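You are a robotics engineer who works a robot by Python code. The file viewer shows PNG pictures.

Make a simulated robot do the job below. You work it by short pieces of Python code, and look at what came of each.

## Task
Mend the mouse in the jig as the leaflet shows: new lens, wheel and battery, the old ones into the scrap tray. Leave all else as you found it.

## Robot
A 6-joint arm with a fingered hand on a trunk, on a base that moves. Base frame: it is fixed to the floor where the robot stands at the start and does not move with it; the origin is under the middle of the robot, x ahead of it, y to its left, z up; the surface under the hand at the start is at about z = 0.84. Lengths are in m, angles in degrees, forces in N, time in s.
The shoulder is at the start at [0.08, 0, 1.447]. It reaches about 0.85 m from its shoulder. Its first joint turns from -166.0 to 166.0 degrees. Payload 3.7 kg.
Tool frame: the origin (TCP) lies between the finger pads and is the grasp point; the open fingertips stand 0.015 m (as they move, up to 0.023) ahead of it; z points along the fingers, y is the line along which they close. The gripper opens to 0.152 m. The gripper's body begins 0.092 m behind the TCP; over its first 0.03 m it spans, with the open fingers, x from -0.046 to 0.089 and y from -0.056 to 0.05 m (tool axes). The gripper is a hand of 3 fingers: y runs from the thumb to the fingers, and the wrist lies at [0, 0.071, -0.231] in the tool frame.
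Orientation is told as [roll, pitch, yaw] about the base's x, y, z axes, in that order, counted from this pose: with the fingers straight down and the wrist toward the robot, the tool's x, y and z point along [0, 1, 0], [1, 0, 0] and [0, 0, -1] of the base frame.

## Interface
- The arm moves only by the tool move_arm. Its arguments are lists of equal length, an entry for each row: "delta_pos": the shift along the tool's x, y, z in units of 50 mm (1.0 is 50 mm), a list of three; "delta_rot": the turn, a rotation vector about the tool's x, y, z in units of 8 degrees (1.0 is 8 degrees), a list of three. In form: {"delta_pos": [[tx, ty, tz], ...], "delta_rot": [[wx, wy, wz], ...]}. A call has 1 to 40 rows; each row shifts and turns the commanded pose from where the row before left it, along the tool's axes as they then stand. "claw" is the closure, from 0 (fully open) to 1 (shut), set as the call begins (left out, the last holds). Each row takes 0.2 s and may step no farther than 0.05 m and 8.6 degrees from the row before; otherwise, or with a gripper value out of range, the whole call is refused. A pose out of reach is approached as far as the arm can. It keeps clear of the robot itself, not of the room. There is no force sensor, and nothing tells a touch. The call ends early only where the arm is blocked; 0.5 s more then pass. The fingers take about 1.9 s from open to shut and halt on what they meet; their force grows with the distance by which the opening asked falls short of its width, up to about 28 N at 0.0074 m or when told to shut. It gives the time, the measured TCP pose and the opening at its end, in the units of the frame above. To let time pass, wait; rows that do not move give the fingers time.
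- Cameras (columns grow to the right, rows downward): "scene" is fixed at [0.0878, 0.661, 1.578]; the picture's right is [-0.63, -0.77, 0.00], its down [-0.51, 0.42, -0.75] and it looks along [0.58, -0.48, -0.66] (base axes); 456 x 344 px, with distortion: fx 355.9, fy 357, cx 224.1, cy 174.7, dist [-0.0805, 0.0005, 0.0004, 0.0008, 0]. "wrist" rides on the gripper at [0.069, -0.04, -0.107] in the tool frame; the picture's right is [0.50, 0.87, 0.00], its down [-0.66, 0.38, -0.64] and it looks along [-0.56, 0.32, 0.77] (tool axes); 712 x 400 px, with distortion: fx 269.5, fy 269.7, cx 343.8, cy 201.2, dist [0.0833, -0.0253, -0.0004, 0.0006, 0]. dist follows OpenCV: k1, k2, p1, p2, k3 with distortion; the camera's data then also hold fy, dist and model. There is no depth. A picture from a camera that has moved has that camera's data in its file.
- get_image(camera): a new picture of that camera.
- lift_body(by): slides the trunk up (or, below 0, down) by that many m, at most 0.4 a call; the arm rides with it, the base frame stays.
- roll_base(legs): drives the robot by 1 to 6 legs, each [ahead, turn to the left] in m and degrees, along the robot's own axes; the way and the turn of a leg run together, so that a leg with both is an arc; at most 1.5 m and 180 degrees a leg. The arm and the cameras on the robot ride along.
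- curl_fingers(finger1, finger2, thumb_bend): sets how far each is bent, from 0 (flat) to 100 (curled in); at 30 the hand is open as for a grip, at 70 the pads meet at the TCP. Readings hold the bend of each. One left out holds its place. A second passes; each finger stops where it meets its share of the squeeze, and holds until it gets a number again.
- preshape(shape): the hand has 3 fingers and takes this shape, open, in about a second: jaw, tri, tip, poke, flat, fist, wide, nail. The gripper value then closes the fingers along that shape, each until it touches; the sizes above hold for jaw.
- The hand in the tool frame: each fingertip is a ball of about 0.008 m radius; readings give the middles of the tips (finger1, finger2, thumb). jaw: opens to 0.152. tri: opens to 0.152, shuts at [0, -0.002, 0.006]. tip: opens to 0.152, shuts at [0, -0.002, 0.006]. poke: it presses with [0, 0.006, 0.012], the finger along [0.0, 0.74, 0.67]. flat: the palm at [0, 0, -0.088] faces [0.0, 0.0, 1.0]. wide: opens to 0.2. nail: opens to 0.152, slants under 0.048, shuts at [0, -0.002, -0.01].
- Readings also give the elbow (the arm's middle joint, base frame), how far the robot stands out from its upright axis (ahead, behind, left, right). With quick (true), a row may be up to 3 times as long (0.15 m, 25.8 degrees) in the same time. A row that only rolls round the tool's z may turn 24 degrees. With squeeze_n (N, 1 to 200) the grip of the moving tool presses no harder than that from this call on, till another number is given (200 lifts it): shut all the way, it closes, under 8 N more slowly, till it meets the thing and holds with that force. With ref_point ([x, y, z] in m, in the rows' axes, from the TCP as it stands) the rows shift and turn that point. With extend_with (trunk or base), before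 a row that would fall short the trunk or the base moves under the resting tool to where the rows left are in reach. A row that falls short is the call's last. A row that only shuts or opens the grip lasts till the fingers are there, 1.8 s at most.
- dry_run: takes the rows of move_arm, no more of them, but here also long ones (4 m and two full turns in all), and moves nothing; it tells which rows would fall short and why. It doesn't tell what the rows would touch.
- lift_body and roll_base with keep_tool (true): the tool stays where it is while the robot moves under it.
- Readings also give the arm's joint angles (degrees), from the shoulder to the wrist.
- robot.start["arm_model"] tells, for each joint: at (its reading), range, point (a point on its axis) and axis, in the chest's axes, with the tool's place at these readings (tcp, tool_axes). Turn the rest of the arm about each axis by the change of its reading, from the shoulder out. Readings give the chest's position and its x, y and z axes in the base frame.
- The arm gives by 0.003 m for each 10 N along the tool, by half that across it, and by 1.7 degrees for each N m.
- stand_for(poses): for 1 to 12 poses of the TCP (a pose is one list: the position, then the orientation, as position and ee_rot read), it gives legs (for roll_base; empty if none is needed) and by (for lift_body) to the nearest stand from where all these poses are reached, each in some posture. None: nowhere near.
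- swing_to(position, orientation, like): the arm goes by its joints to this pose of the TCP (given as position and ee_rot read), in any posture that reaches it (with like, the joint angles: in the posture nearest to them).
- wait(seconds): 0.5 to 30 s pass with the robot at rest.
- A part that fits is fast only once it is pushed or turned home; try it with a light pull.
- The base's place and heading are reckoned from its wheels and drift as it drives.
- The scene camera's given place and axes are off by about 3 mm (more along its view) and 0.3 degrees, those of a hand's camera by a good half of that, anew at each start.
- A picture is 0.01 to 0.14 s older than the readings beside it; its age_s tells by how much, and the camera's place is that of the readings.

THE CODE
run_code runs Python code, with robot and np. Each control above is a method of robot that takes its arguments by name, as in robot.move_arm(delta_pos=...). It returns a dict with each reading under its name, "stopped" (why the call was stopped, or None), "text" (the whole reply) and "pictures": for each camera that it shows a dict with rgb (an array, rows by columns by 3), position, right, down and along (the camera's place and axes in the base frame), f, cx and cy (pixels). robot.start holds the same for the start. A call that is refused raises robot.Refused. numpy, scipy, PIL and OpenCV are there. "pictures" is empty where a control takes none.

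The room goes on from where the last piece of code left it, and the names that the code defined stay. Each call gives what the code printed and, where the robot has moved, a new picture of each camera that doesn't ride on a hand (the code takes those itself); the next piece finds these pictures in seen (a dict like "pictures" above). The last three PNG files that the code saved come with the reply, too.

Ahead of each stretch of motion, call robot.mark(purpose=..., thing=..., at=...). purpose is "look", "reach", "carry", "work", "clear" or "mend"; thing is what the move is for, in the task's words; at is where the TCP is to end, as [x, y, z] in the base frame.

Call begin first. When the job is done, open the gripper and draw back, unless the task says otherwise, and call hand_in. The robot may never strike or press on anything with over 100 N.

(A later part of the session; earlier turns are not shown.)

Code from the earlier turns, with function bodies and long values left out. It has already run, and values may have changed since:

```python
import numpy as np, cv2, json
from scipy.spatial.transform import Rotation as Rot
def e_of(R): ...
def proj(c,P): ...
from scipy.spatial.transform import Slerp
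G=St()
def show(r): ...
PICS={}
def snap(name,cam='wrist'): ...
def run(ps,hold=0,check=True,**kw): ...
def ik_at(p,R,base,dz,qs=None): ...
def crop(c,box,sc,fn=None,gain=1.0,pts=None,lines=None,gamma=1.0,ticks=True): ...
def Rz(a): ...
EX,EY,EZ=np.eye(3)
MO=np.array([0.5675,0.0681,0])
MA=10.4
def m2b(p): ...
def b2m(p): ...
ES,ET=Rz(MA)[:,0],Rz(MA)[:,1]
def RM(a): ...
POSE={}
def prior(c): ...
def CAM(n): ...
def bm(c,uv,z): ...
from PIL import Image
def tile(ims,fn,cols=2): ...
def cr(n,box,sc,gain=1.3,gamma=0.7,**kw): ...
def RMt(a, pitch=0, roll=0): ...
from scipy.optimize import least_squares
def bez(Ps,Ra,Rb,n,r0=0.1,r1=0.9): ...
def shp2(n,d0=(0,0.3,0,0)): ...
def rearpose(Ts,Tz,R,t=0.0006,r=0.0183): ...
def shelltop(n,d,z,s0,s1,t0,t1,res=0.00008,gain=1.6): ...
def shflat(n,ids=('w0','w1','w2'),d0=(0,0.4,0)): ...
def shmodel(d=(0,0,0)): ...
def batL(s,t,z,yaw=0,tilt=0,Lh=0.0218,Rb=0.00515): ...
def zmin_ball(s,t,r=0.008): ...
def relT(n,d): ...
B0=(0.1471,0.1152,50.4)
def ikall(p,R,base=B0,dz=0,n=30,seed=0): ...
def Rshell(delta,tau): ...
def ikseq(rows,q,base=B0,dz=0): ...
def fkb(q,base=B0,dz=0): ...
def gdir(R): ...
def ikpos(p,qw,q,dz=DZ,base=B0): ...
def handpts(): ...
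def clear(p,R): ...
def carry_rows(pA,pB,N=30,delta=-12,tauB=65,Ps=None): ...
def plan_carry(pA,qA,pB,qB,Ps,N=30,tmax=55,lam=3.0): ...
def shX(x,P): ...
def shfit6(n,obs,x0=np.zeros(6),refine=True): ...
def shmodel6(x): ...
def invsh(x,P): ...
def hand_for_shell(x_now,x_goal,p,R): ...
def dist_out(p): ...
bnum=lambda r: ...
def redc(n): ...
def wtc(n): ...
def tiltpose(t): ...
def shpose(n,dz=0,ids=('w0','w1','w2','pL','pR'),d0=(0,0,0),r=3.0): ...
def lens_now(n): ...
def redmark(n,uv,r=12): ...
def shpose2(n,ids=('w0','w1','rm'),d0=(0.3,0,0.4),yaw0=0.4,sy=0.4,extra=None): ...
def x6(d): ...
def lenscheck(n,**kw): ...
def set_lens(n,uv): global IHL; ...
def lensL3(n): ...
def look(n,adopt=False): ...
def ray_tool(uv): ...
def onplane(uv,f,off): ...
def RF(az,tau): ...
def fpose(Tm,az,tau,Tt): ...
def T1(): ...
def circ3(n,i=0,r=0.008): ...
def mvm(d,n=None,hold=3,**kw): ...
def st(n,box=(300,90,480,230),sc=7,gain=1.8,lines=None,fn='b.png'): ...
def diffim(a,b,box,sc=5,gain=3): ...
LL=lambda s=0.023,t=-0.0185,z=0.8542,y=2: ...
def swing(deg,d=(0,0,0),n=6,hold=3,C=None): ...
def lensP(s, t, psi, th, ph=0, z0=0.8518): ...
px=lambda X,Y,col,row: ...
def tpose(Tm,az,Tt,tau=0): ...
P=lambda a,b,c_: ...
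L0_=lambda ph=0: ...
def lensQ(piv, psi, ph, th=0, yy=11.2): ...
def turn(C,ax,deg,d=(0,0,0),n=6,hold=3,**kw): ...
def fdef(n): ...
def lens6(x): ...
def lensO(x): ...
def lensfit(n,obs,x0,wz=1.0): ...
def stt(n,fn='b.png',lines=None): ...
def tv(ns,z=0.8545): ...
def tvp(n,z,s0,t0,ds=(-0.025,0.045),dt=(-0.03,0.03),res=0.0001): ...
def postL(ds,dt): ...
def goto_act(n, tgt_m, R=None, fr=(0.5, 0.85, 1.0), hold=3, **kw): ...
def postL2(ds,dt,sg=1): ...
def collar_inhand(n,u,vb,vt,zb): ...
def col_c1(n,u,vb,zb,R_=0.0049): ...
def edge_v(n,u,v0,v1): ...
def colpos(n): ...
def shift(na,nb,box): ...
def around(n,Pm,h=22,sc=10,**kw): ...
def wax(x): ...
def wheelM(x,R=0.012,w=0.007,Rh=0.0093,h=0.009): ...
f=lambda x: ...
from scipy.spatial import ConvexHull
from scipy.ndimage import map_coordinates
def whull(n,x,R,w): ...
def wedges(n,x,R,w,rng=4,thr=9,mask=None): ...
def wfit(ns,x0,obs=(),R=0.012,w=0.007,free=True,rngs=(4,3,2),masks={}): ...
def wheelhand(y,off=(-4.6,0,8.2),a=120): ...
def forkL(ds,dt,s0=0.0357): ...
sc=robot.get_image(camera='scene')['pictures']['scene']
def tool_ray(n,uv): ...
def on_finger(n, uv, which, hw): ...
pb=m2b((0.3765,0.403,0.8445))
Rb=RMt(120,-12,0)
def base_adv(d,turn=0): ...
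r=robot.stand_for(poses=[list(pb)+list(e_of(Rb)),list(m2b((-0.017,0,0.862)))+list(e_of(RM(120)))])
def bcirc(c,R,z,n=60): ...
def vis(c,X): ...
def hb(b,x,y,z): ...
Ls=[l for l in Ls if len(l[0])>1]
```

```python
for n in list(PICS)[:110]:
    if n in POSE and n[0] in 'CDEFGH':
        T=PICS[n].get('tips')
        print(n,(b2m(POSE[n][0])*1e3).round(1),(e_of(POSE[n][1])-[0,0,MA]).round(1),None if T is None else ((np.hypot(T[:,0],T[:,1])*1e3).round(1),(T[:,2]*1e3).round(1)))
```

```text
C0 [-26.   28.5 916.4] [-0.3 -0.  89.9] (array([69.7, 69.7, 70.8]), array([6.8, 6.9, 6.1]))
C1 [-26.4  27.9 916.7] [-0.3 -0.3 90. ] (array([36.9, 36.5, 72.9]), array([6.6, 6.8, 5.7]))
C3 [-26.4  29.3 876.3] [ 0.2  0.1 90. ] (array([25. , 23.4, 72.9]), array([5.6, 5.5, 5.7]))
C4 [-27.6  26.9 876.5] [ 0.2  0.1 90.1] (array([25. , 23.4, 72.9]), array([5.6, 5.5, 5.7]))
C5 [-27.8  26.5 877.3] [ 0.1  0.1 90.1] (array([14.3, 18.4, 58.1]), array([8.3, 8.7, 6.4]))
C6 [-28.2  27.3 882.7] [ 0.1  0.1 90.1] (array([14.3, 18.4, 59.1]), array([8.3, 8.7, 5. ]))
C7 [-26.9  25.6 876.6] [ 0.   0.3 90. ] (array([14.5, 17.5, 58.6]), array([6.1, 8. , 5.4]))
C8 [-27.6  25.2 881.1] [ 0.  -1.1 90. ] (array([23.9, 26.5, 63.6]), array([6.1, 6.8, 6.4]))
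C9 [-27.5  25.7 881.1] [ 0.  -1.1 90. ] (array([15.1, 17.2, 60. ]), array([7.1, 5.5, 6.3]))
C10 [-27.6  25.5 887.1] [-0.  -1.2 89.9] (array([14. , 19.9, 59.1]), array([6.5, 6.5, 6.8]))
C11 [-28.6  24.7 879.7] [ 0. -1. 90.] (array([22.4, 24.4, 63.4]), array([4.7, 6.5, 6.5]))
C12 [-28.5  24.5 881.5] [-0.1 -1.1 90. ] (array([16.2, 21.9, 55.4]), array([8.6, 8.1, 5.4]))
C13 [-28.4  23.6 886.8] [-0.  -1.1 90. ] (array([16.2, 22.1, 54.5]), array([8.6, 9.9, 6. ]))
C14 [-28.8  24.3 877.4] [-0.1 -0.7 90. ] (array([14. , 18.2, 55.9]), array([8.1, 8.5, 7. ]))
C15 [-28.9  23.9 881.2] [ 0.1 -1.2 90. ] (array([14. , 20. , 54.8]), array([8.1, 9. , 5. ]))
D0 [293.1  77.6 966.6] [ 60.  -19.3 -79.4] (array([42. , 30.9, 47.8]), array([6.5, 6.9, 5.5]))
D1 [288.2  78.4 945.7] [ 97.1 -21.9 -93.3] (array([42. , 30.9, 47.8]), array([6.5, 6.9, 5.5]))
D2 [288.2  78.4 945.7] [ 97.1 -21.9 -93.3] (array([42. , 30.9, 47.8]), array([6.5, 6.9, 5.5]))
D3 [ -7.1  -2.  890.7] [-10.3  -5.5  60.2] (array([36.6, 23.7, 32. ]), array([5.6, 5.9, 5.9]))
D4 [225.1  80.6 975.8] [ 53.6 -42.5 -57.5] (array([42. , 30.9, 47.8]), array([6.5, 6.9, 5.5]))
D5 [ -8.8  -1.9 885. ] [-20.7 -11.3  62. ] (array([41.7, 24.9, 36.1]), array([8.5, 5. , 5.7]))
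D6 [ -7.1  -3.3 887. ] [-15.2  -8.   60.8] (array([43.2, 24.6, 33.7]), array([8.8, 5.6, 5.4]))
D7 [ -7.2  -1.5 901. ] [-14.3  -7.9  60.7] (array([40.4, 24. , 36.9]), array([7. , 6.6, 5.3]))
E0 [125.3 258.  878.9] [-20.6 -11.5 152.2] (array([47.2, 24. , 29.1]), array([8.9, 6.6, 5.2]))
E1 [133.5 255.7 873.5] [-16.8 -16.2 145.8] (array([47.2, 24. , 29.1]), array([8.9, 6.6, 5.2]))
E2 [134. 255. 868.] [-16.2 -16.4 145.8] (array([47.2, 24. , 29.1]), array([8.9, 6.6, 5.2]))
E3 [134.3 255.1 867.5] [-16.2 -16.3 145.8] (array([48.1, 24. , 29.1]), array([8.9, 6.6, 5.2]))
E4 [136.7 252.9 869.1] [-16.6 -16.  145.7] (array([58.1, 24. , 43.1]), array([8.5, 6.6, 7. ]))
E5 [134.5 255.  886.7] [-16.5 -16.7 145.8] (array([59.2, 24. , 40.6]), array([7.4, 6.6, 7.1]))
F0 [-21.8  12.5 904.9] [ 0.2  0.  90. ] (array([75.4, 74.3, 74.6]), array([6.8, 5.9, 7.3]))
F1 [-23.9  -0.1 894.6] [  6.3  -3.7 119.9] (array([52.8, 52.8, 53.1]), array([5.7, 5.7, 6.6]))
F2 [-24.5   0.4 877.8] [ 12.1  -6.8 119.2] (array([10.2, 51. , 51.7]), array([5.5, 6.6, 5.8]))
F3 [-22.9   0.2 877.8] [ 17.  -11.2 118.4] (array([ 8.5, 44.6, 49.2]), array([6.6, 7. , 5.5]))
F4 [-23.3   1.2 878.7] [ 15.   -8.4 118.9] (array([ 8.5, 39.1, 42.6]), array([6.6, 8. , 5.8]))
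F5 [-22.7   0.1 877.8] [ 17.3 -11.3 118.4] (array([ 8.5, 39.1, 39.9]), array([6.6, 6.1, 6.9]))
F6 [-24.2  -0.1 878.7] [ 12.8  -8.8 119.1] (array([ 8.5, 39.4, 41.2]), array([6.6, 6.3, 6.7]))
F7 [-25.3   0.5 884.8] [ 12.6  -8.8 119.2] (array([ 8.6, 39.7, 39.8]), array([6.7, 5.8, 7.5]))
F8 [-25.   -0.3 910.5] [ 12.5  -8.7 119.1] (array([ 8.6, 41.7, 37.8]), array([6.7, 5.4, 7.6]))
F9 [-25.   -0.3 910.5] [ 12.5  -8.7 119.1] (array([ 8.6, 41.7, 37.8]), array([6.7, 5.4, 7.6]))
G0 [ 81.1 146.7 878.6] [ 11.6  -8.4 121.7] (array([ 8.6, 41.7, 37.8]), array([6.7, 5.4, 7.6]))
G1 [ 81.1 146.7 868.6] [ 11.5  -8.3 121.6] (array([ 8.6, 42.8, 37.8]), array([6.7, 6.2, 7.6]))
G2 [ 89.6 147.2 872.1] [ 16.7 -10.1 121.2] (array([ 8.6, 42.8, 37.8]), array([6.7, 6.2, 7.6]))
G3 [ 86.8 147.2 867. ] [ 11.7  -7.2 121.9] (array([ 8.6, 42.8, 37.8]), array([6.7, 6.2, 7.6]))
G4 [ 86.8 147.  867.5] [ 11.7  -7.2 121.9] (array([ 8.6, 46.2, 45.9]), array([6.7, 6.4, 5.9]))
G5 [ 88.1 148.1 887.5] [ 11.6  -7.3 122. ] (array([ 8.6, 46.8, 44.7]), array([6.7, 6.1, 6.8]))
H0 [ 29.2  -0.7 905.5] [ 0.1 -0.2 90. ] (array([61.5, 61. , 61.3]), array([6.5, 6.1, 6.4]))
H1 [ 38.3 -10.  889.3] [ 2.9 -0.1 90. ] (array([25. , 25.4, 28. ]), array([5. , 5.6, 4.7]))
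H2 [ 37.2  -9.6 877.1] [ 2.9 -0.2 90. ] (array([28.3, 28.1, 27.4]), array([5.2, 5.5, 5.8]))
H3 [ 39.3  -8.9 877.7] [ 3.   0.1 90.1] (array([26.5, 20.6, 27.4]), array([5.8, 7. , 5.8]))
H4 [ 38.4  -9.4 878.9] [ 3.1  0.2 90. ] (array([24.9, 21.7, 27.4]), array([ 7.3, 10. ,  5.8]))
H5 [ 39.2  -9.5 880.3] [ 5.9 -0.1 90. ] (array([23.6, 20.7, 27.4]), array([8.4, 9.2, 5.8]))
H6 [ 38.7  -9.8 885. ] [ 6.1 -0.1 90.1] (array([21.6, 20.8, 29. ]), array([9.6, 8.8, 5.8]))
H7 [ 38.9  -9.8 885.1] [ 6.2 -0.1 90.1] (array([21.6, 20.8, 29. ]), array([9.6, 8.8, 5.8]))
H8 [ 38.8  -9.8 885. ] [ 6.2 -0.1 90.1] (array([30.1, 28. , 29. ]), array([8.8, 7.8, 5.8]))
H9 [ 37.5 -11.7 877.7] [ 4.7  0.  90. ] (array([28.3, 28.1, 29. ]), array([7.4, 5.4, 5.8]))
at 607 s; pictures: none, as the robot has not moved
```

```python
cases={'jig120':(m2b((-0.017,0,0.862)),RM(120)),'jig120hi':(m2b((-0.017,0,0.91)),RM(120)),'frameR':POSE['G3'],'frameJ':POSE['F6'],'frameJhi':POSE['F8'],'coverR':POSE['E2'],'coverJ':POSE['D6'],'jig60':(m2b((-0.02,0,0.88)),RM(60)),'jig90':(m2b((-0.02,0,0.88)),RM(90))}
def arc(b,d,turn):
    h=np.radians(b[2]+turn/2);return (b[0]+d*np.cos(h),b[1]+d*np.sin(h),b[2]+turn)
for d,turn in ((0,0),(0.13,0),(0.13,-10),(0.14,-16),(0.15,0)):
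    b=arc(B0,d,turn);print(d,turn,'base m',(b2m((b[0],b[1],0))[:2]*1e3).round(0))
    for dz in (-0.2,-0.25,-0.3):
        q,e=ik_at(pb,Rb,b,dz)[:2];print('   bat',dz,round(e,4),q.round(0))
    for k,(p,R) in cases.items():
        q,e=ik_at(p,R,b,0.0)[:2];print('   ',k,round(e,4),q.round(0))
print([(j['range']) for j in robot.start['arm_model']['joints']] if 'joints' in robot.start['arm_model'] else robot.start['arm_model'])
```

```text
0 0 base m [-406.  123.]
   bat -0.2 84.5136 [ 17.  67.   0.  13. -50. -56. -73.]
   bat -0.25 74.6095 [ 17.  71.   0.  13. -48. -60. -77.]
   bat -0.3 67.7057 [ 16.  75.   0.  13. -47. -64. -81.]
    jig120 0.0 [  61.    3.    0.   92.  -27.  -64. -136.]
    jig120hi 0.0 [  61.    3.    0.  102.  -25.  -73. -141.]
    frameR 0.0 [  36.   29.    0.   55.  -34.  -78. -117.]
    frameJ 0.0 [  59.   12.    0.   84.  -29.  -79. -142.]
    frameJhi 0.0 [  59.   12.    0.   91.  -28.  -85. -145.]
    coverR 0.0 [  36.   26.    0.   59.   -6.  -58. -132.]
    coverJ 0.0 [ 61.   4.   0.  95. -34. -91. -78.]
    jig60 0.0 [  57.   14.    0.   81.  -40. -102.  -83.]
    jig90 0.0 [  58.    7.    0.   90.  -38.  -84. -108.]
0.13 0 base m [-307.  207.]
   bat -0.2 0.0 [ 19.  64.   0.  19. -47. -71. -84.]
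   bat -0.25 0.0 [ 19.  60.   0.  38. -44. -82. -95.]
   bat -0.3 0.0 [  19.   62.    0.   46.  -44.  -88. -102.]
    jig120 0.0 [  86.   -4.    0.   99.  -11.  -56. -163.]
    jig120hi 0.0 [  86.   -3.    0.  109.  -10.  -67. -165.]
    frameR 0.0 [  48.    9.    0.   85.  -32.  -80. -133.]
    frameJ 0.0 [  79.    4.    0.   95.  -22.  -73. -162.]
    frameJhi 0.0 [  79.    4.    0.  101.  -21.  -79. -165.]
    coverR 0.0 [  49.    7.    0.   87.    1.  -67. -147.]
    coverJ 0.0 [ 84.  -2.   0. 103. -28. -80. -98.]
    jig60 0.0 [  77.    5.    0.   93.  -40.  -91. -100.]
    jig90 0.0 [  80.   -1.    0.  100.  -31.  -73. -127.]
0.13 -10 base m [-300.  198.]
   bat -0.2 0.0 [  7.  59.   0.  31. -46. -77. -87.]
   bat -0.25 0.0 [  7.  58.   0.  43. -44. -86. -96.]
   bat -0.3 0.0 [   7.   60.    0.   50.  -44.  -92. -102.]
    jig120 0.0 [  75.   -8.    0.  103.  -12.  -57. -162.]
    jig120hi 0.0 [  75.   -8.    0.  113.  -11.  -67. -164.]
    frameR 0.0 [  35.    6.    0.   89.  -32.  -82. -131.]
    frameJ 0.0 [  68.   -0.    0.   99.  -22.  -74. -161.]
    frameJhi 0.0 [  68.   -0.    0.  106.  -21.  -80. -164.]
    coverR 0.0 [  36.    4.    0.   91.   -0.  -68. -144.]
    coverJ 0.0 [ 73.  -7.   0. 107. -28. -80. -98.]
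    jig60 0.0 [  66.    1.    0.   98.  -40.  -93. -100.]
    jig90 0.0 [  68.   -5.    0.  104.  -32.  -74. -126.]
0.14 -16 base m [-287.  197.]
   bat -0.2 0.0 [ -1.  54.   0.  41. -45. -82. -90.]
   bat -0.25 0.0 [ -1.  54.   0.  51. -45. -89. -97.]
   bat -0.3 0.0 [  -1.   57.    0.   56.  -45.  -95. -103.]
    jig120 0.0 [  70.  -11.    0.  106.  -11.  -56. -163.]
    jig120hi 0.0 [  70.  -10.    0.  116.  -10.  -66. -165.]
    frameR 0.0 [  28.    4.    0.   92.  -32.  -84. -131.]
    frameJ 0.0 [  63.   -3.    0.  102.  -22.  -74. -162.]
    frameJhi 0.0 [  63.   -3.    0.  109.  -21.  -80. -165.]
    coverR 0.0 [  29.    2.    0.   94.   -1.  -69. -142.]
    coverJ 0.0 [ 68.  -9.   0. 110. -28. -80. -99.]
    jig60 0.0 [  60.   -2.    0.  101.  -40.  -93. -100.]
    jig90 0.0 [  63.   -8.    0.  107.  -31.  -74. -127.]
0.15 0 base m [-291.  220.]
   bat -0.2 0.0 [ 20.  53.   0.  42. -44. -79. -94.]
   bat -0.25 0.0 [  20.   54.    0.   51.  -43.  -87. -101.]
   bat -0.3 0.0 [  20.   57.    0.   57.  -43.  -92. -106.]
    jig120 0.0 [  90.   -4.    0.   99.   -8.  -56. -168.]
    jig120hi 0.0 [  90.   -4.    0.  109.   -7.  -66. -169.]
    frameR 0.0 [  51.    7.    0.   88.  -31.  -79. -136.]
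    frameJ 0.0 [  83.    3.    0.   95.  -20.  -72. -165.]
    frameJhi 0.0 [  83.    3.    0.  102.  -19.  -78. -168.]
    coverR 0.0 [  52.    5.    0.   90.    2.  -68. -150.]
    coverJ 0.0 [  88.   -3.    0.  103.  -27.  -78. -102.]
    jig60 0.0 [  81.    4.    0.   94.  -39.  -89. -103.]
    jig90 0.0 [  84.   -1.    0.  100.  -29.  -71. -131.]
{'at': [15.41, 48.68, 0.0, 27.92, -10.88, -115.17, -16.6], 'range': [[-164.0, 164.0], [-66.0, 124.0], [0.0, 0.0], [2.0, 147.0], [-164.0, 164.0], [-115.0, 55.0], [-172.0, 172.0]], 'point': [[0.0799, 0.0001, 0.0983], [0.0799, 0.0001, 0.0001], [0.1541, -0.0204, -0.0675], [0.3494, -0.0742, -0.199], [0.4201, -0.0937, -0.2525], [0.587, -0.1397, -0.2937], [0.542, -0.1397, -0.3473]], 'axis': [[0.0, 0.0, -1.0], [-0.2658, -0.964, 0.0], [0.0, 0.0, 0.0], [-0.2658, -0.964, 0.0], [0.9378, -0.2586, -0.2317], [-0.2188, -0.9583, 0.1837], [-0.6427, -0.0001, -0.7661]], 'slides': [False, False, False, False, False, False, False], 'tcp': [0.5163, -0.1397, -0.5243], 'tool_axes': [[-0.0001, 1.0, -0.0001], [1.0, 0.0001, 0.0001], [0.0001, -0.0001, -1.0]]}
at 607 s; pictures: none, as the robot has not moved
```

```python
def Tb(b): return np.array([b[0],b[1],0.]),Rz(b[2])
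B1=arc(B0,0.135,-14)
def carry_base(p,R,ba,bb):
    (ta,Ra),(tb,Rb_)=Tb(ba),Tb(bb);M=Rb_@Ra.T;return tb+M@(p-ta),M@R
W2=(m2b((0.275,0.335,0.935)),RMt(120,-12,0));W1=carry_base(*W2,B1,B0);print(b2m(W1[0]),e_of(W1[1])-[0,0,MA])
print(ik_at(W1[0],W1[1],B0,0)[:2])
robot.mark(purpose='reach',thing='new battery',at=list(pb))
p1=P(0,0,12)
ps=[(P(0,0,4),G.R),(p1,G.R)]+bez([p1,p1+0.05*EZ,W1[0]-0.1*ET-0.03*ES+0.005*EZ,W1[0]],G.R,W1[1],12,r0=0.1,r1=1.0)
run(ps,hold=1,claw=0.82)
c=look('n112')
Image.fromarray(PICS['n112']['rgb']).resize((1424,800),Image.BICUBIC).save('a.png')
```

```text
[0.1114 0.3947 0.935 ] [-10.4302   5.967  133.4549]
(array([  4.3269,  26.0089,   0.    ,  70.962 , -44.4361, -81.3869, -93.7693]), np.float64(3.4218389895087007e-13))
t 610.0 pos [0.608, 0.4772, 0.936] rot [-10.7, 6.0, 143.4] w 0.0267 q [4.0, 26.0, 0.0, 71.3, -44.7, -81.7, -93.2] chest 1.4487 stopped None
  err mm [0.8 1.4 1. ] deg [ 0.2  -0.19 -0.42] tips [[0.0189, 0.0112, -0.0104], [-0.0189, 0.0107, -0.0096], [0.0, -0.0216, -0.0097]] bend [69.0, 69.0, 54.0]
n112 {}
 located n112 corr [0. 0. 0. 0. 0. 0.] cost 0.0 mouse frame [0.1121 0.3959 0.9359] rot [-10.82   6.05 133.01] off G [0.5 1.2 0.9]
at 610 s; pictures: scene, a.png
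```

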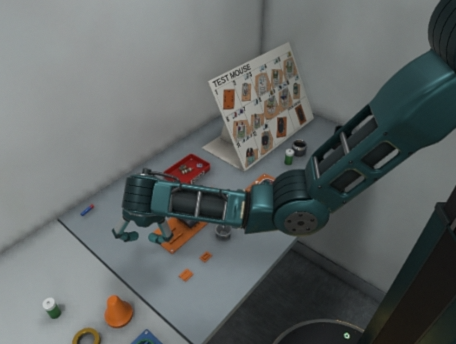

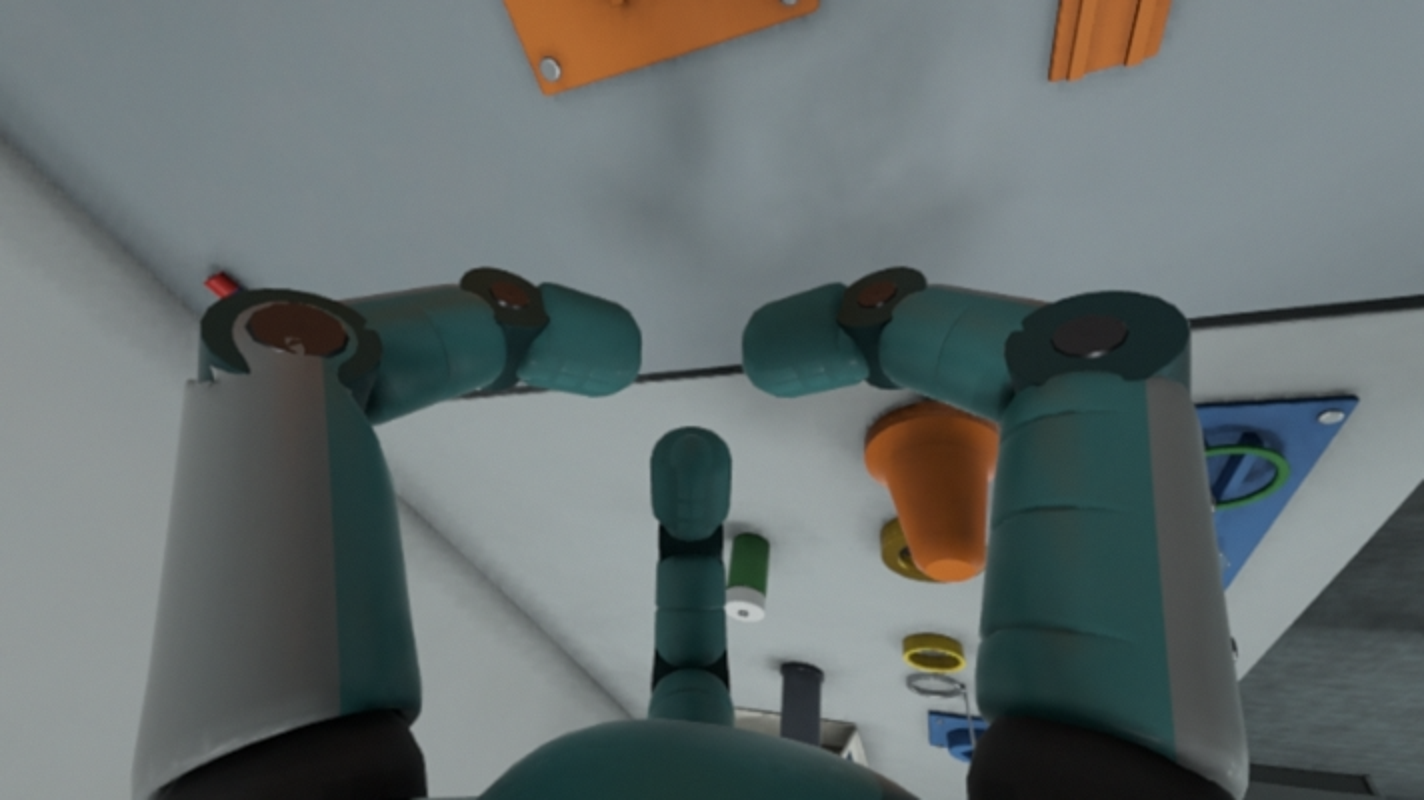

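```python
print('wall',(bm(CAM('n112'),[(2,68),(50,112),(95,153),(203,251),(260,305),(312,354)],0.841)*1e3).round(1))
print('red end',(bm(CAM('n112'),[(107.5,139)],0.8462)*1e3).round(1))
Gold=(G.p.copy(),G.R.copy())
r=robot.roll_base(legs=[[0.1353,-14]]);G.last=r;print(r['text'])
B1r=tuple(r['robot x, y, heading']);G.p,G.R=carry_base(*Gold,B0,B1r);show(r)
```

```text
wall [[ 411.9  313.   841. ]
 [ 411.8  353.4  841. ]
 [ 413.   400.   841. ]
 [ 416.6  581.2  841. ]
 [ 421.2  766.1  841. ]
 [ 421.6 1050.9  841. ]]
red end [[370.2 386.2 846.2]]
clock: 611.9
position: [0.7777, 0.4495, 0.9356]
ee_rot: [-10.8, 6.0, 129.8]
grip_width: 0.0267
shape: nail
bend: [69.0, 69.0, 54.0]
fingertips: [[0.0189, 0.0112, -0.0104], [-0.0189, 0.0107, -0.0096], [0.0, -0.0216, -0.0097]]
joint angles: [4.0, 25.9, 0.0, 71.2, -44.7, -81.7, -93.2]
elbow: [0.4618, 0.3532, 1.1553]
trunk travel left (down, up): [-0.809, 0.031]
robot x, y, heading: [0.2446, 0.2087, 36.3]
stands out: [0.633, 0.268, 0.304, 0.304]
chest position: [0.2466, 0.2069, 1.4481]
chest axes: [[0.8027, 0.5964, -0.0001], [-0.5964, 0.8027, 0.0002], [0.0002, -0.0001, 1.0]]
t 611.9 pos [0.7777, 0.4495, 0.9356] rot [-10.8, 6.0, 129.8] w 0.0267 q [4.0, 25.9, 0.0, 71.2, -44.7, -81.7, -93.2] chest 1.4481 stopped None
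  err mm [-1.   3.2  0.6] deg [ 0.21 -0.3   0.09] tips [[0.0189, 0.0112, -0.0104], [-0.0189, 0.0107, -0.0096], [0.0, -0.0216, -0.0097]] bend [69.0, 69.0, 54.0]
at 612 s; pictures: scene
```

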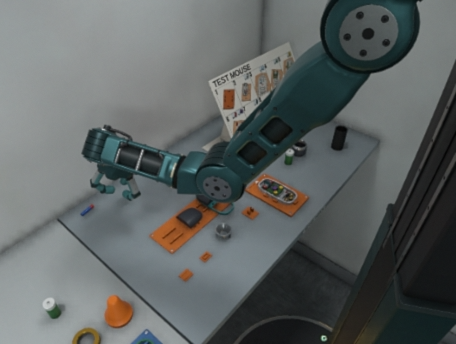

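```python
r=robot.lift_body(by=-0.21,keep_tool=True);G.last=r;show(r);print(r['elbow'],r['stands out'])
snap('n113');POSE['n113']=prior(PICS['n113']);print(b2m(POSE['n113'][0]),e_of(POSE['n113'][1])-[0,0,MA])
Image.fromarray(PICS['n113']['rgb']).resize((1424,800),Image.BICUBIC).save('a.png')
```

```text
t 615.6 pos [0.7783, 0.4473, 0.9376] rot [-10.8, 6.0, 129.8] w 0.0267 q [4.0, 38.1, 0.0, 98.1, -47.5, -109.3, -121.2] chest 1.2378 stopped None
  err mm [-0.4  1.   2.6] deg [ 0.21 -0.3   0.09] tips [[0.0189, 0.0112, -0.0104], [-0.0189, 0.0107, -0.0096], [0.0, -0.0216, -0.0097]] bend [69.0, 69.0, 54.0]
[0.5121, 0.3822, 0.9898] [0.633, 0.268, 0.304, 0.304]
[0.2737 0.3367 0.937 ] [-10.8316   6.0625 119.294 ]
at 616 s; pictures: scene, a.png
```

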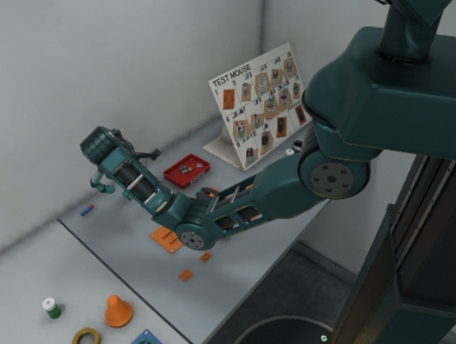

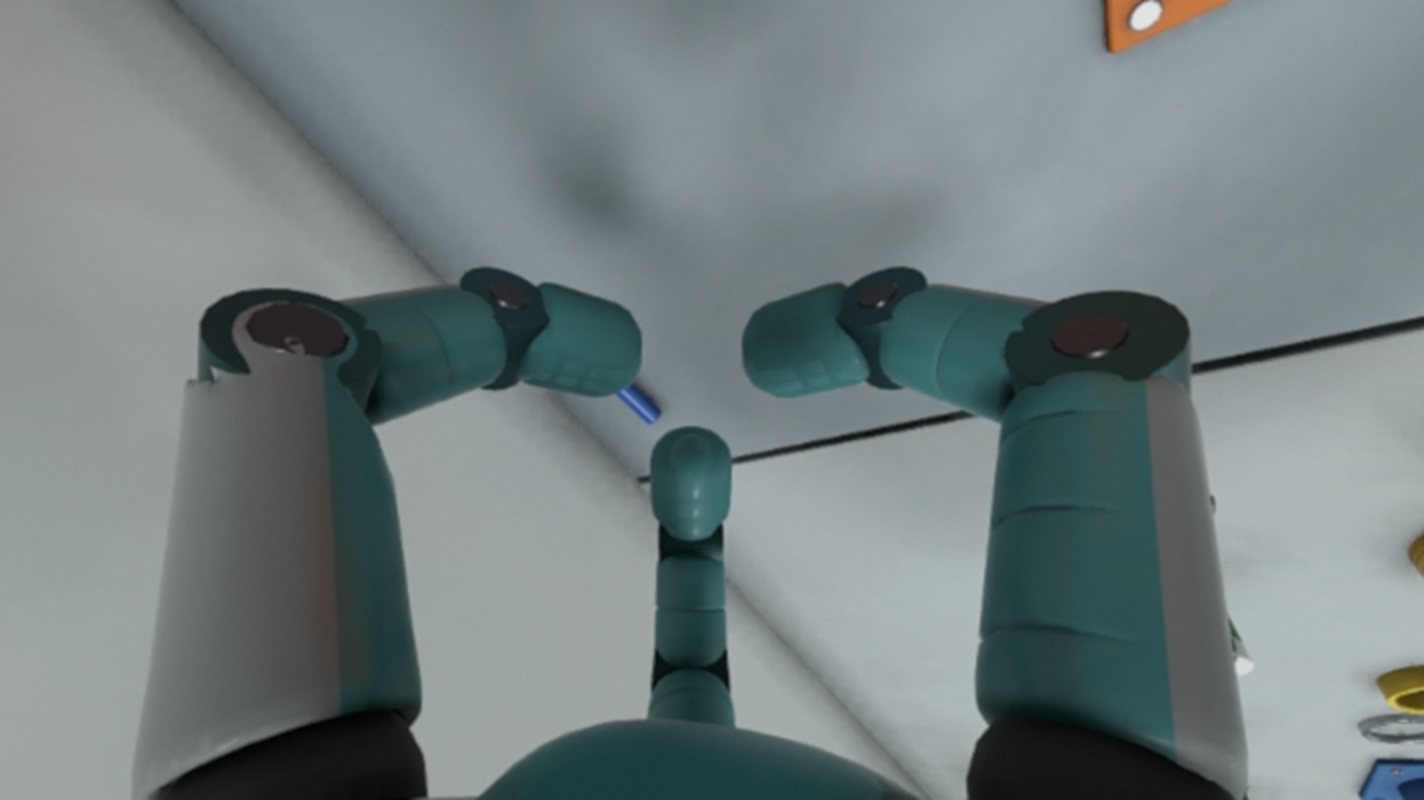

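```python
tile([cr('n113',(290,180,350,255),10,gain=1.3),cr('n113',(70,0,230,150),5,gain=1.3)],'b.png',2)
c=CAM('n113')
print('wall',(bm(c,[(87,1),(150,67),(216,137),(277,198),(319.5,240),(366,293),(455,390)],0.841)*1e3).round(1))
print('blue end',(bm(c,[(327.5,208)],0.8462)*1e3).round(1),'screw',(bm(c,[(572.5,7.5)],0.8455)*1e3).round(1), 'n112 screw',(bm(CAM('n112'),[(275,34.7)],0.8455)*1e3).round(1))
```

```text
wall [[ 416.3  201.5  841. ]
 [ 417.1  246.3  841. ]
 [ 419.4  311.2  841. ]
 [ 417.8  395.5  841. ]
 [ 415.   476.2  841. ]
 [ 420.6  615.6  841. ]
 [ 427.7 1115.1  841. ]]
blue end [[367.  424.2 846.2]] screw [[162.7 341.1 845.5]] n112 screw [[161.1 344.1 845.5]]
at 616 s; pictures: b.png
```

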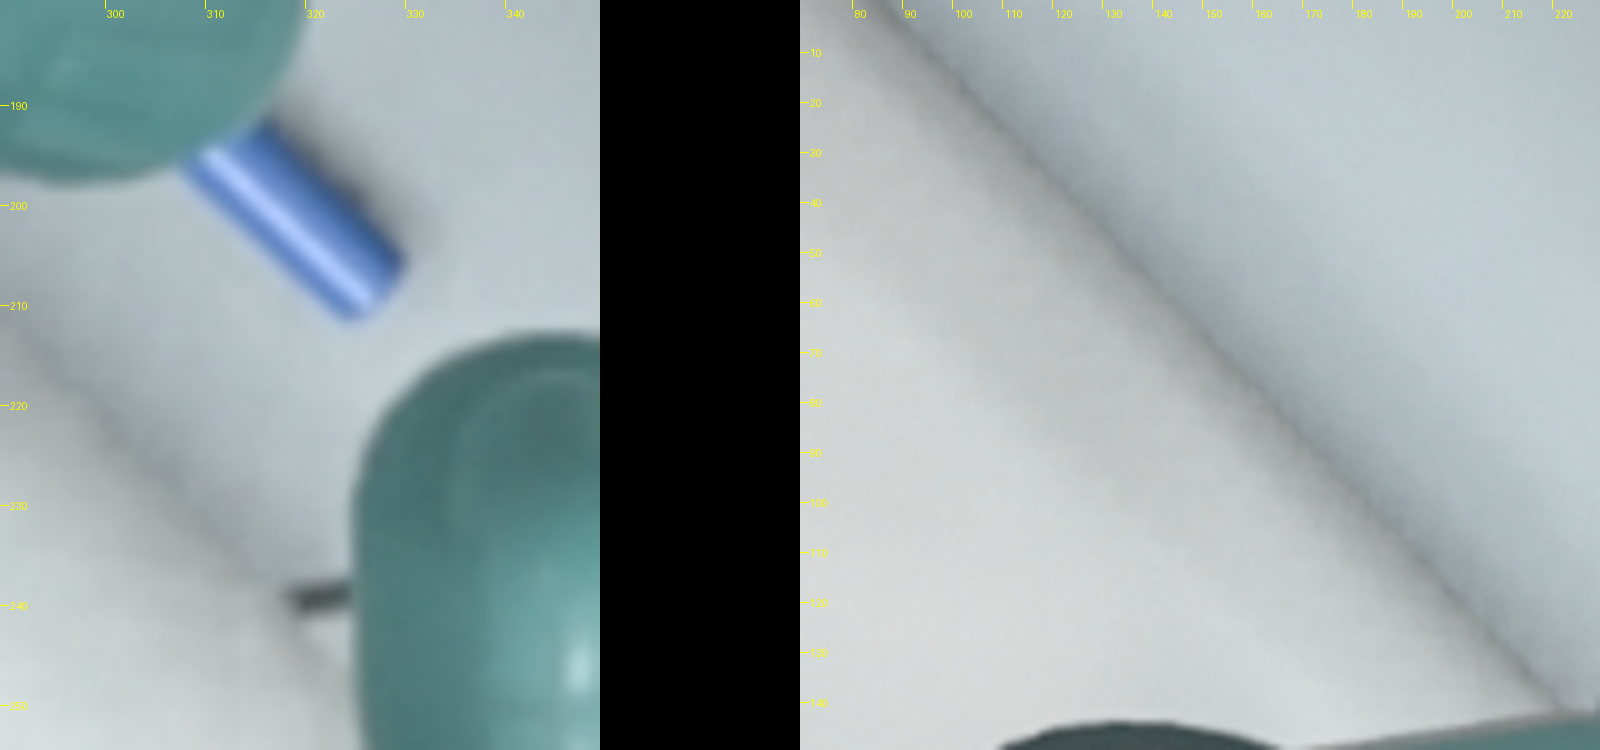

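```python
tgt=m2b((0.3655,0.4025,0.868))
ps=bez([G.p,G.p+0.05*ES+0.045*ET,tgt+0.03*EZ-0.01*ES,tgt],G.R,RMt(120,-12,0),8)
run(ps,hold=3)
def look0(n):
    snap(n);POSE[n]=prior(PICS[n]);print(n,(b2m(POSE[n][0])*1e3).round(1),(e_of(POSE[n][1])-[0,0,MA]).round(2));return CAM(n)
c=look0('n114')
Image.fromarray(PICS['n114']['rgb']).resize((1424,800),Image.BICUBIC).save('a.png')
```

```text
t 617.8 pos [0.8546, 0.533, 0.87] rot [-10.8, 6.0, 129.8] w 0.0267 q [1.0, 52.8, 0.0, 51.2, -45.0, -88.6, -95.9] chest 1.2379 stopped None
  err mm [-1.1  3.8  2. ] deg [ 0.21 -0.3  -0.01] tips [[0.0189, 0.0112, -0.0104], [-0.0189, 0.0107, -0.0096], [0.0, -0.0216, -0.0097]] bend [69.0, 69.0, 54.0]
n114 [364.2 405.7 869.9] [-10.85   6.04 119.32]
at 618 s; pictures: scene, a.png
```

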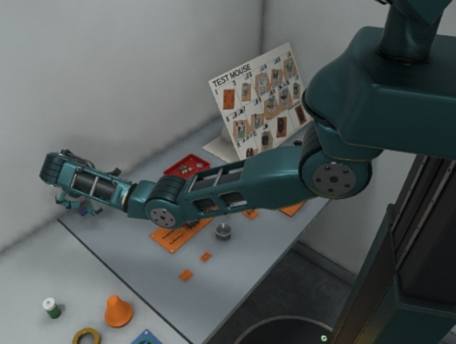

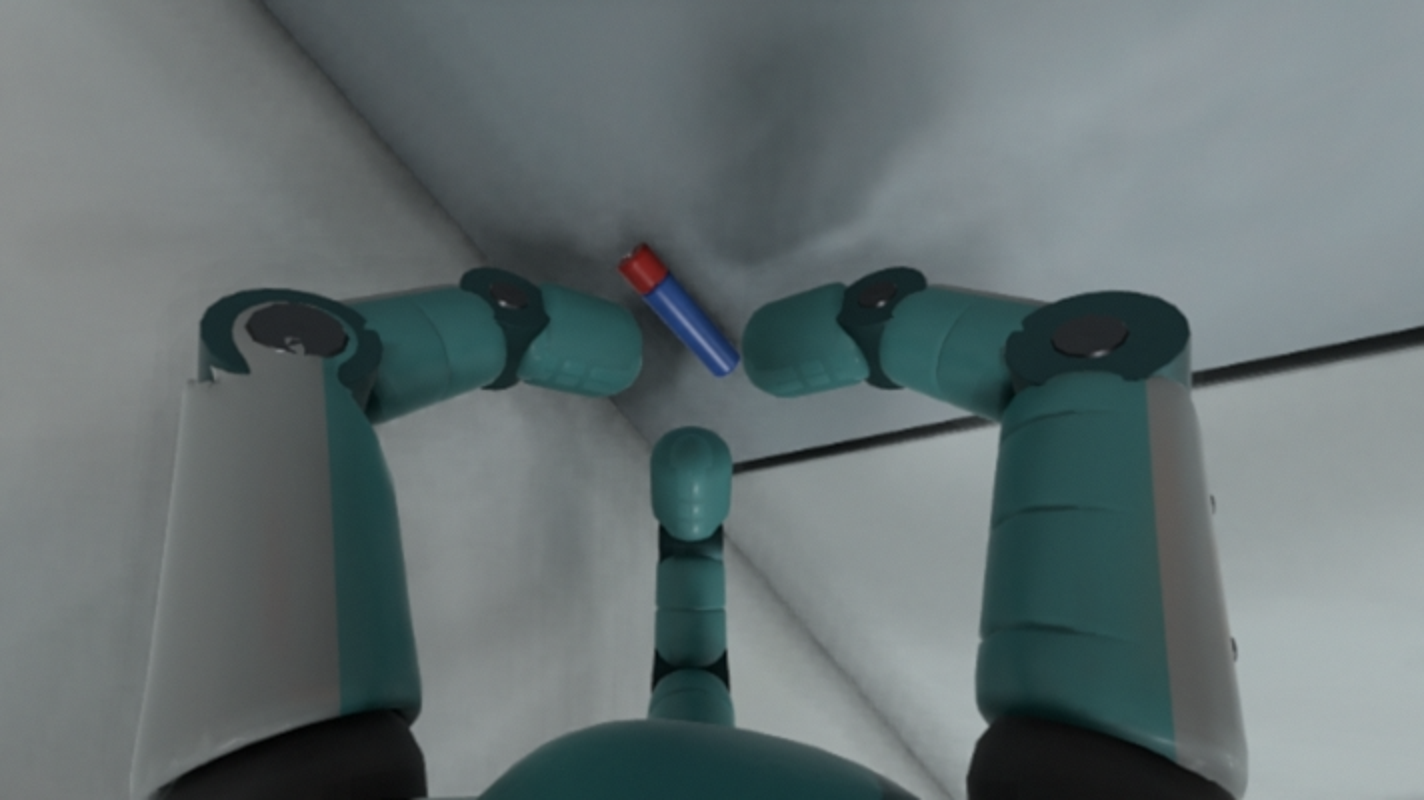

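```python
def bhull(n,x,Lh,Rb):
    L_=batL(x[0]*1e-3,x[1]*1e-3,x[2]*1e-3,x[3],x[4],Lh,Rb);uv=proj(CAM(n),np.vstack([L_[0][0],L_[2][0]]));h=ConvexHull(uv);return uv[h.vertices],h.equations
def bedges(n,x,Lh,Rb,rng,mask=None):
    V,E=bhull(n,x,Lh,Rb);im=PICS[n]['rgb'].astype(float)
    sat=np.maximum(im[...,2]-im[...,1],im[...,0]-im[...,1])/(im.sum(2)+40);out=[]
    V2=np.vstack([V,V[:1]]);seg=np.diff(V2,axis=0);Ls=np.linalg.norm(seg,axis=1);cum=np.r_[0,np.cumsum(Ls)]
    for s in np.arange(0,cum[-1],1.5):
        k=np.searchsorted(cum,s,side='right')-1;p=V2[k]+seg[k]*(s-cum[k])/Ls[k];nn=np.array([seg[k][1],-seg[k][0]])/Ls[k]
        if nn@(p-V.mean(0))<0:nn=-nn
        ts=np.linspace(-rng,rng,int(rng*10)+1);Q=p+np.outer(ts,nn);v=map_coordinates(sat,[Q[:,1],Q[:,0]],order=3);g=-np.gradient(v,ts);j=g.argmax()
        if g[j]>0.02 and 0<j<len(ts)-1 and (mask is None or mask(Q[j])): out.append(Q[j])
    return np.array(out)
def bfit(n,x0,Lh=0.0214,Rb=0.0052,free=(0,1,3),rngs=(5,3,2),mask=None,fL=False):
    x=np.array(x0,float);free=list(free)
    for rng in rngs:
        Ep=bedges(n,x,Lh,Rb,rng,mask)
        def f(y):
            xx=x.copy();xx[free]=y[:len(free)];V,E=bhull(n,xx,*( (y[-2]*1e-3,y[-1]*1e-3) if fL else (Lh,Rb)));return (Ep@E[:,:2].T+E[:,2]).max(1)
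        s=least_squares(f,np.r_[x[free],[Lh*1e3,Rb*1e3] if fL else []],loss='soft_l1',f_scale=0.4);x[free]=s.x[:len(free)]
        if fL:Lh,Rb=s.x[-2:]*1e-3
    print(n,'battery',x.round(2),'Lh,R',round(Lh*1e3,2),round(Rb*1e3,2),len(Ep),np.median(abs(s.fun)).round(2));return x
c=CAM('n114');e=bm(c,[(316.5,127.5),(365,183.5)],0.8462);print(e*1e3)
m=e.mean(0)*1e3
BX=bfit('n114',[m[0],m[1],846.2,6,0],fL=True)
print('wall',(bm(c,[(129,1),(187,66),(240,128),(305,199),(323,221),(363,266)],0.841)*1e3).round(1))
wl=[(m2b(np.array([[s_,t,0.841] for t in np.linspace(0.28,0.55,20)])),col) for s_,col in ((0.412,'lime'),(0.416,'cyan'))]
tile([cr('n114',(295,110,385,200),9,gain=1.5,lines=batL(BX[0]*1e-3,BX[1]*1e-3,0.8462,BX[3],Lh=0.0214))],'b.png',1)
tile([cr('n114',(120,0,380,280),4,gain=1.5,lines=wl)],'a.png',1)
```

```text
[[373.2341 382.8009 846.2   ]
 [367.4363 426.0651 846.2   ]]
n114 battery [370.74 404.24 846.2    7.77   0.  ] Lh,R 20.45 4.58 117 0.19
wall [[417.  303.5 841. ]
 [416.9 331.5 841. ]
 [418.  366.9 841. ]
 [416.6 427.8 841. ]
 [417.6 452.3 841. ]
 [417.  516.2 841. ]]
at 618 s; pictures: b.png, a.png
```

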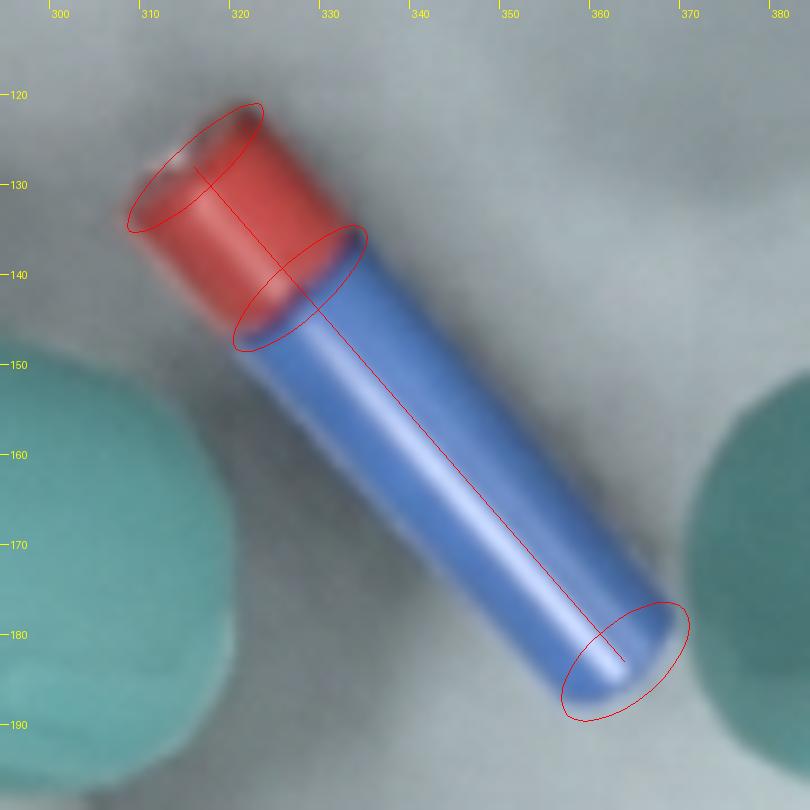

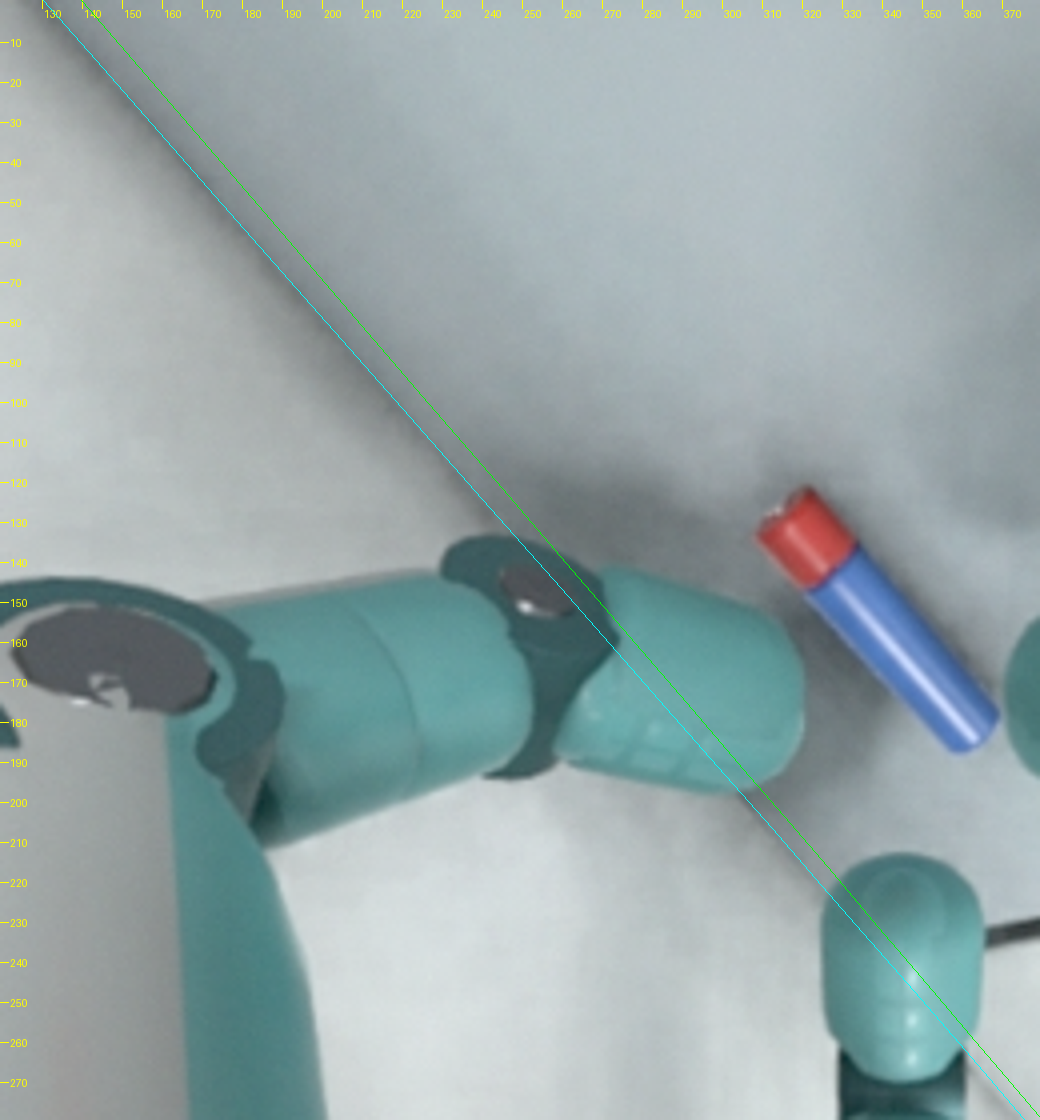

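```python
B13=bfit('n113',BX,Lh=0.02045,Rb=0.0046,free=(0,1),mask=lambda q:q[1]>197 or q[0]>318)
def tri2(obs):
    f=lambda X:np.concatenate([proj(CAM(n),[m2b(X*1e-3)])[0]-uv for n,uv in obs]);s=least_squares(f,np.array([370,420,846.]));return s.x.round(1),s.fun.round(2)
def bend_px(n,x,k):
    ax=np.array([-np.sin(np.radians(x[3])),np.cos(np.radians(x[3])),0]);return proj(CAM(n),[m2b(np.array(x[:3])*1e-3+k*ax)])[0]
print(tri2([('n113',bend_px('n113',B13,0.02045)),('n114',bend_px('n114',BX,0.02045))]))
tile([cr('n114',(295,110,385,200),9,gain=1.5)],'b.png',1)
```

```text
n113 battery [370.91 403.64 846.2    7.77   0.  ] Lh,R 20.45 4.6 32 0.02
(array([367.6, 423.9, 846.9]), array([ 0.24,  0.32, -0.13, -0.18]))
at 618 s; pictures: b.png
```

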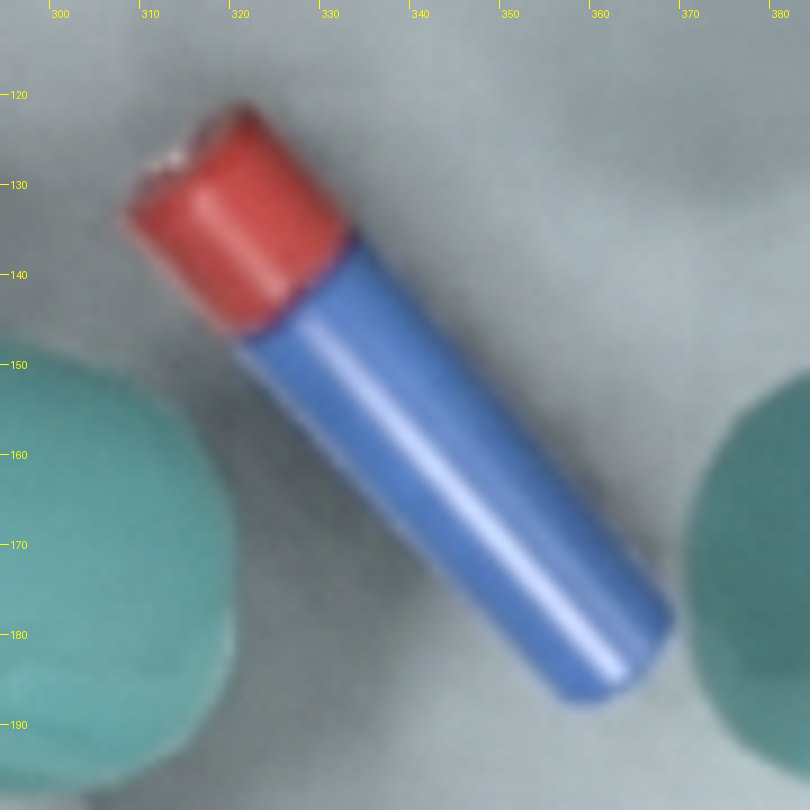

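```python
Rg=RMt(123.5,-12,0)
d=m2b((0.3740,0.4041,0.8500))-POSE['n114'][0];p0=G.p.copy();sl=Slerp([0,1],Rot.from_matrix([G.R,Rg]))
run([(p0+d*np.array([k,k,j]),sl(k).as_matrix()) for k,j in ((0.55,0.2),(0.95,0.5),(1,0.8),(1,1))],hold=3)
c=look0('n115');BX=bfit('n115',BX,Lh=0.02045,Rb=0.0046,mask=lambda q:322<q[0]<369 or q[1]<150)
print('rel',(b2m(POSE['n115'][0])*1e3-BX[:3]).round(1))
tile([cr('n115',(285,120,405,230),8,gain=1.5,lines=batL(BX[0]*1e-3,BX[1]*1e-3,0.8462,BX[3],Lh=0.021))],'b.png',1)
```

```text
t 619.3 pos [0.8649, 0.5319, 0.851] rot [-10.2, 6.6, 133.3] w 0.0267 q [1.8, 53.7, 0.0, 44.8, -44.9, -82.0, -95.4] chest 1.2379 stopped None
  err mm [-0.7  2.5  2.9] deg [ 0.09 -0.11  0.01] tips [[0.0189, 0.0112, -0.0104], [-0.0189, 0.0107, -0.0096], [0.0, -0.0216, -0.0097]] bend [69.0, 69.0, 54.0]
n115 [374.9 404.  850.6] [-10.26   6.65 122.9 ]
n115 battery [371.   405.82 846.2    7.77   0.  ] Lh,R 20.45 4.6 93 0.21
rel [ 3.9 -1.8  4.4]
at 619 s; pictures: scene, b.png
```

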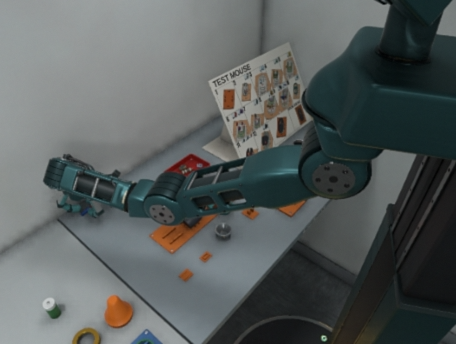

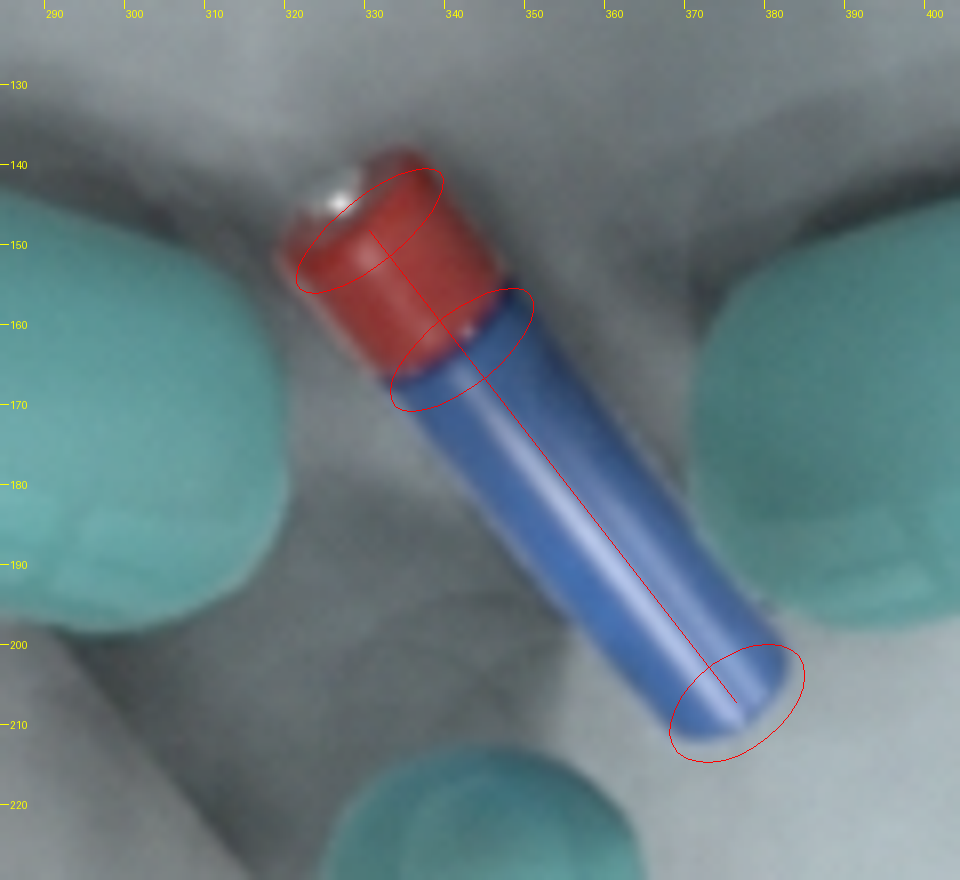

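```python
mvm([-0.6,0,-6.0],n=3)
c=look0('n116')
tile([cr('n116',(285,120,405,230),8,gain=1.5)],'b.png',1)
```

```text
t 620.6 pos [0.8643, 0.5316, 0.8438] rot [-10.2, 6.6, 133.3] w 0.0267 q [1.7, 53.6, 0.0, 43.8, -45.0, -81.3, -94.5] chest 1.2379 stopped None
  err mm [-0.7  2.3  1.7] deg [ 0.09 -0.11  0.01] tips [[0.0189, 0.0112, -0.0104], [-0.0189, 0.0107, -0.0096], [0.0, -0.0216, -0.0097]] bend [69.0, 69.0, 54.0]
n116 [373.9 404.3 844. ] [-10.25   6.65 122.86]
at 621 s; pictures: scene, b.png
```

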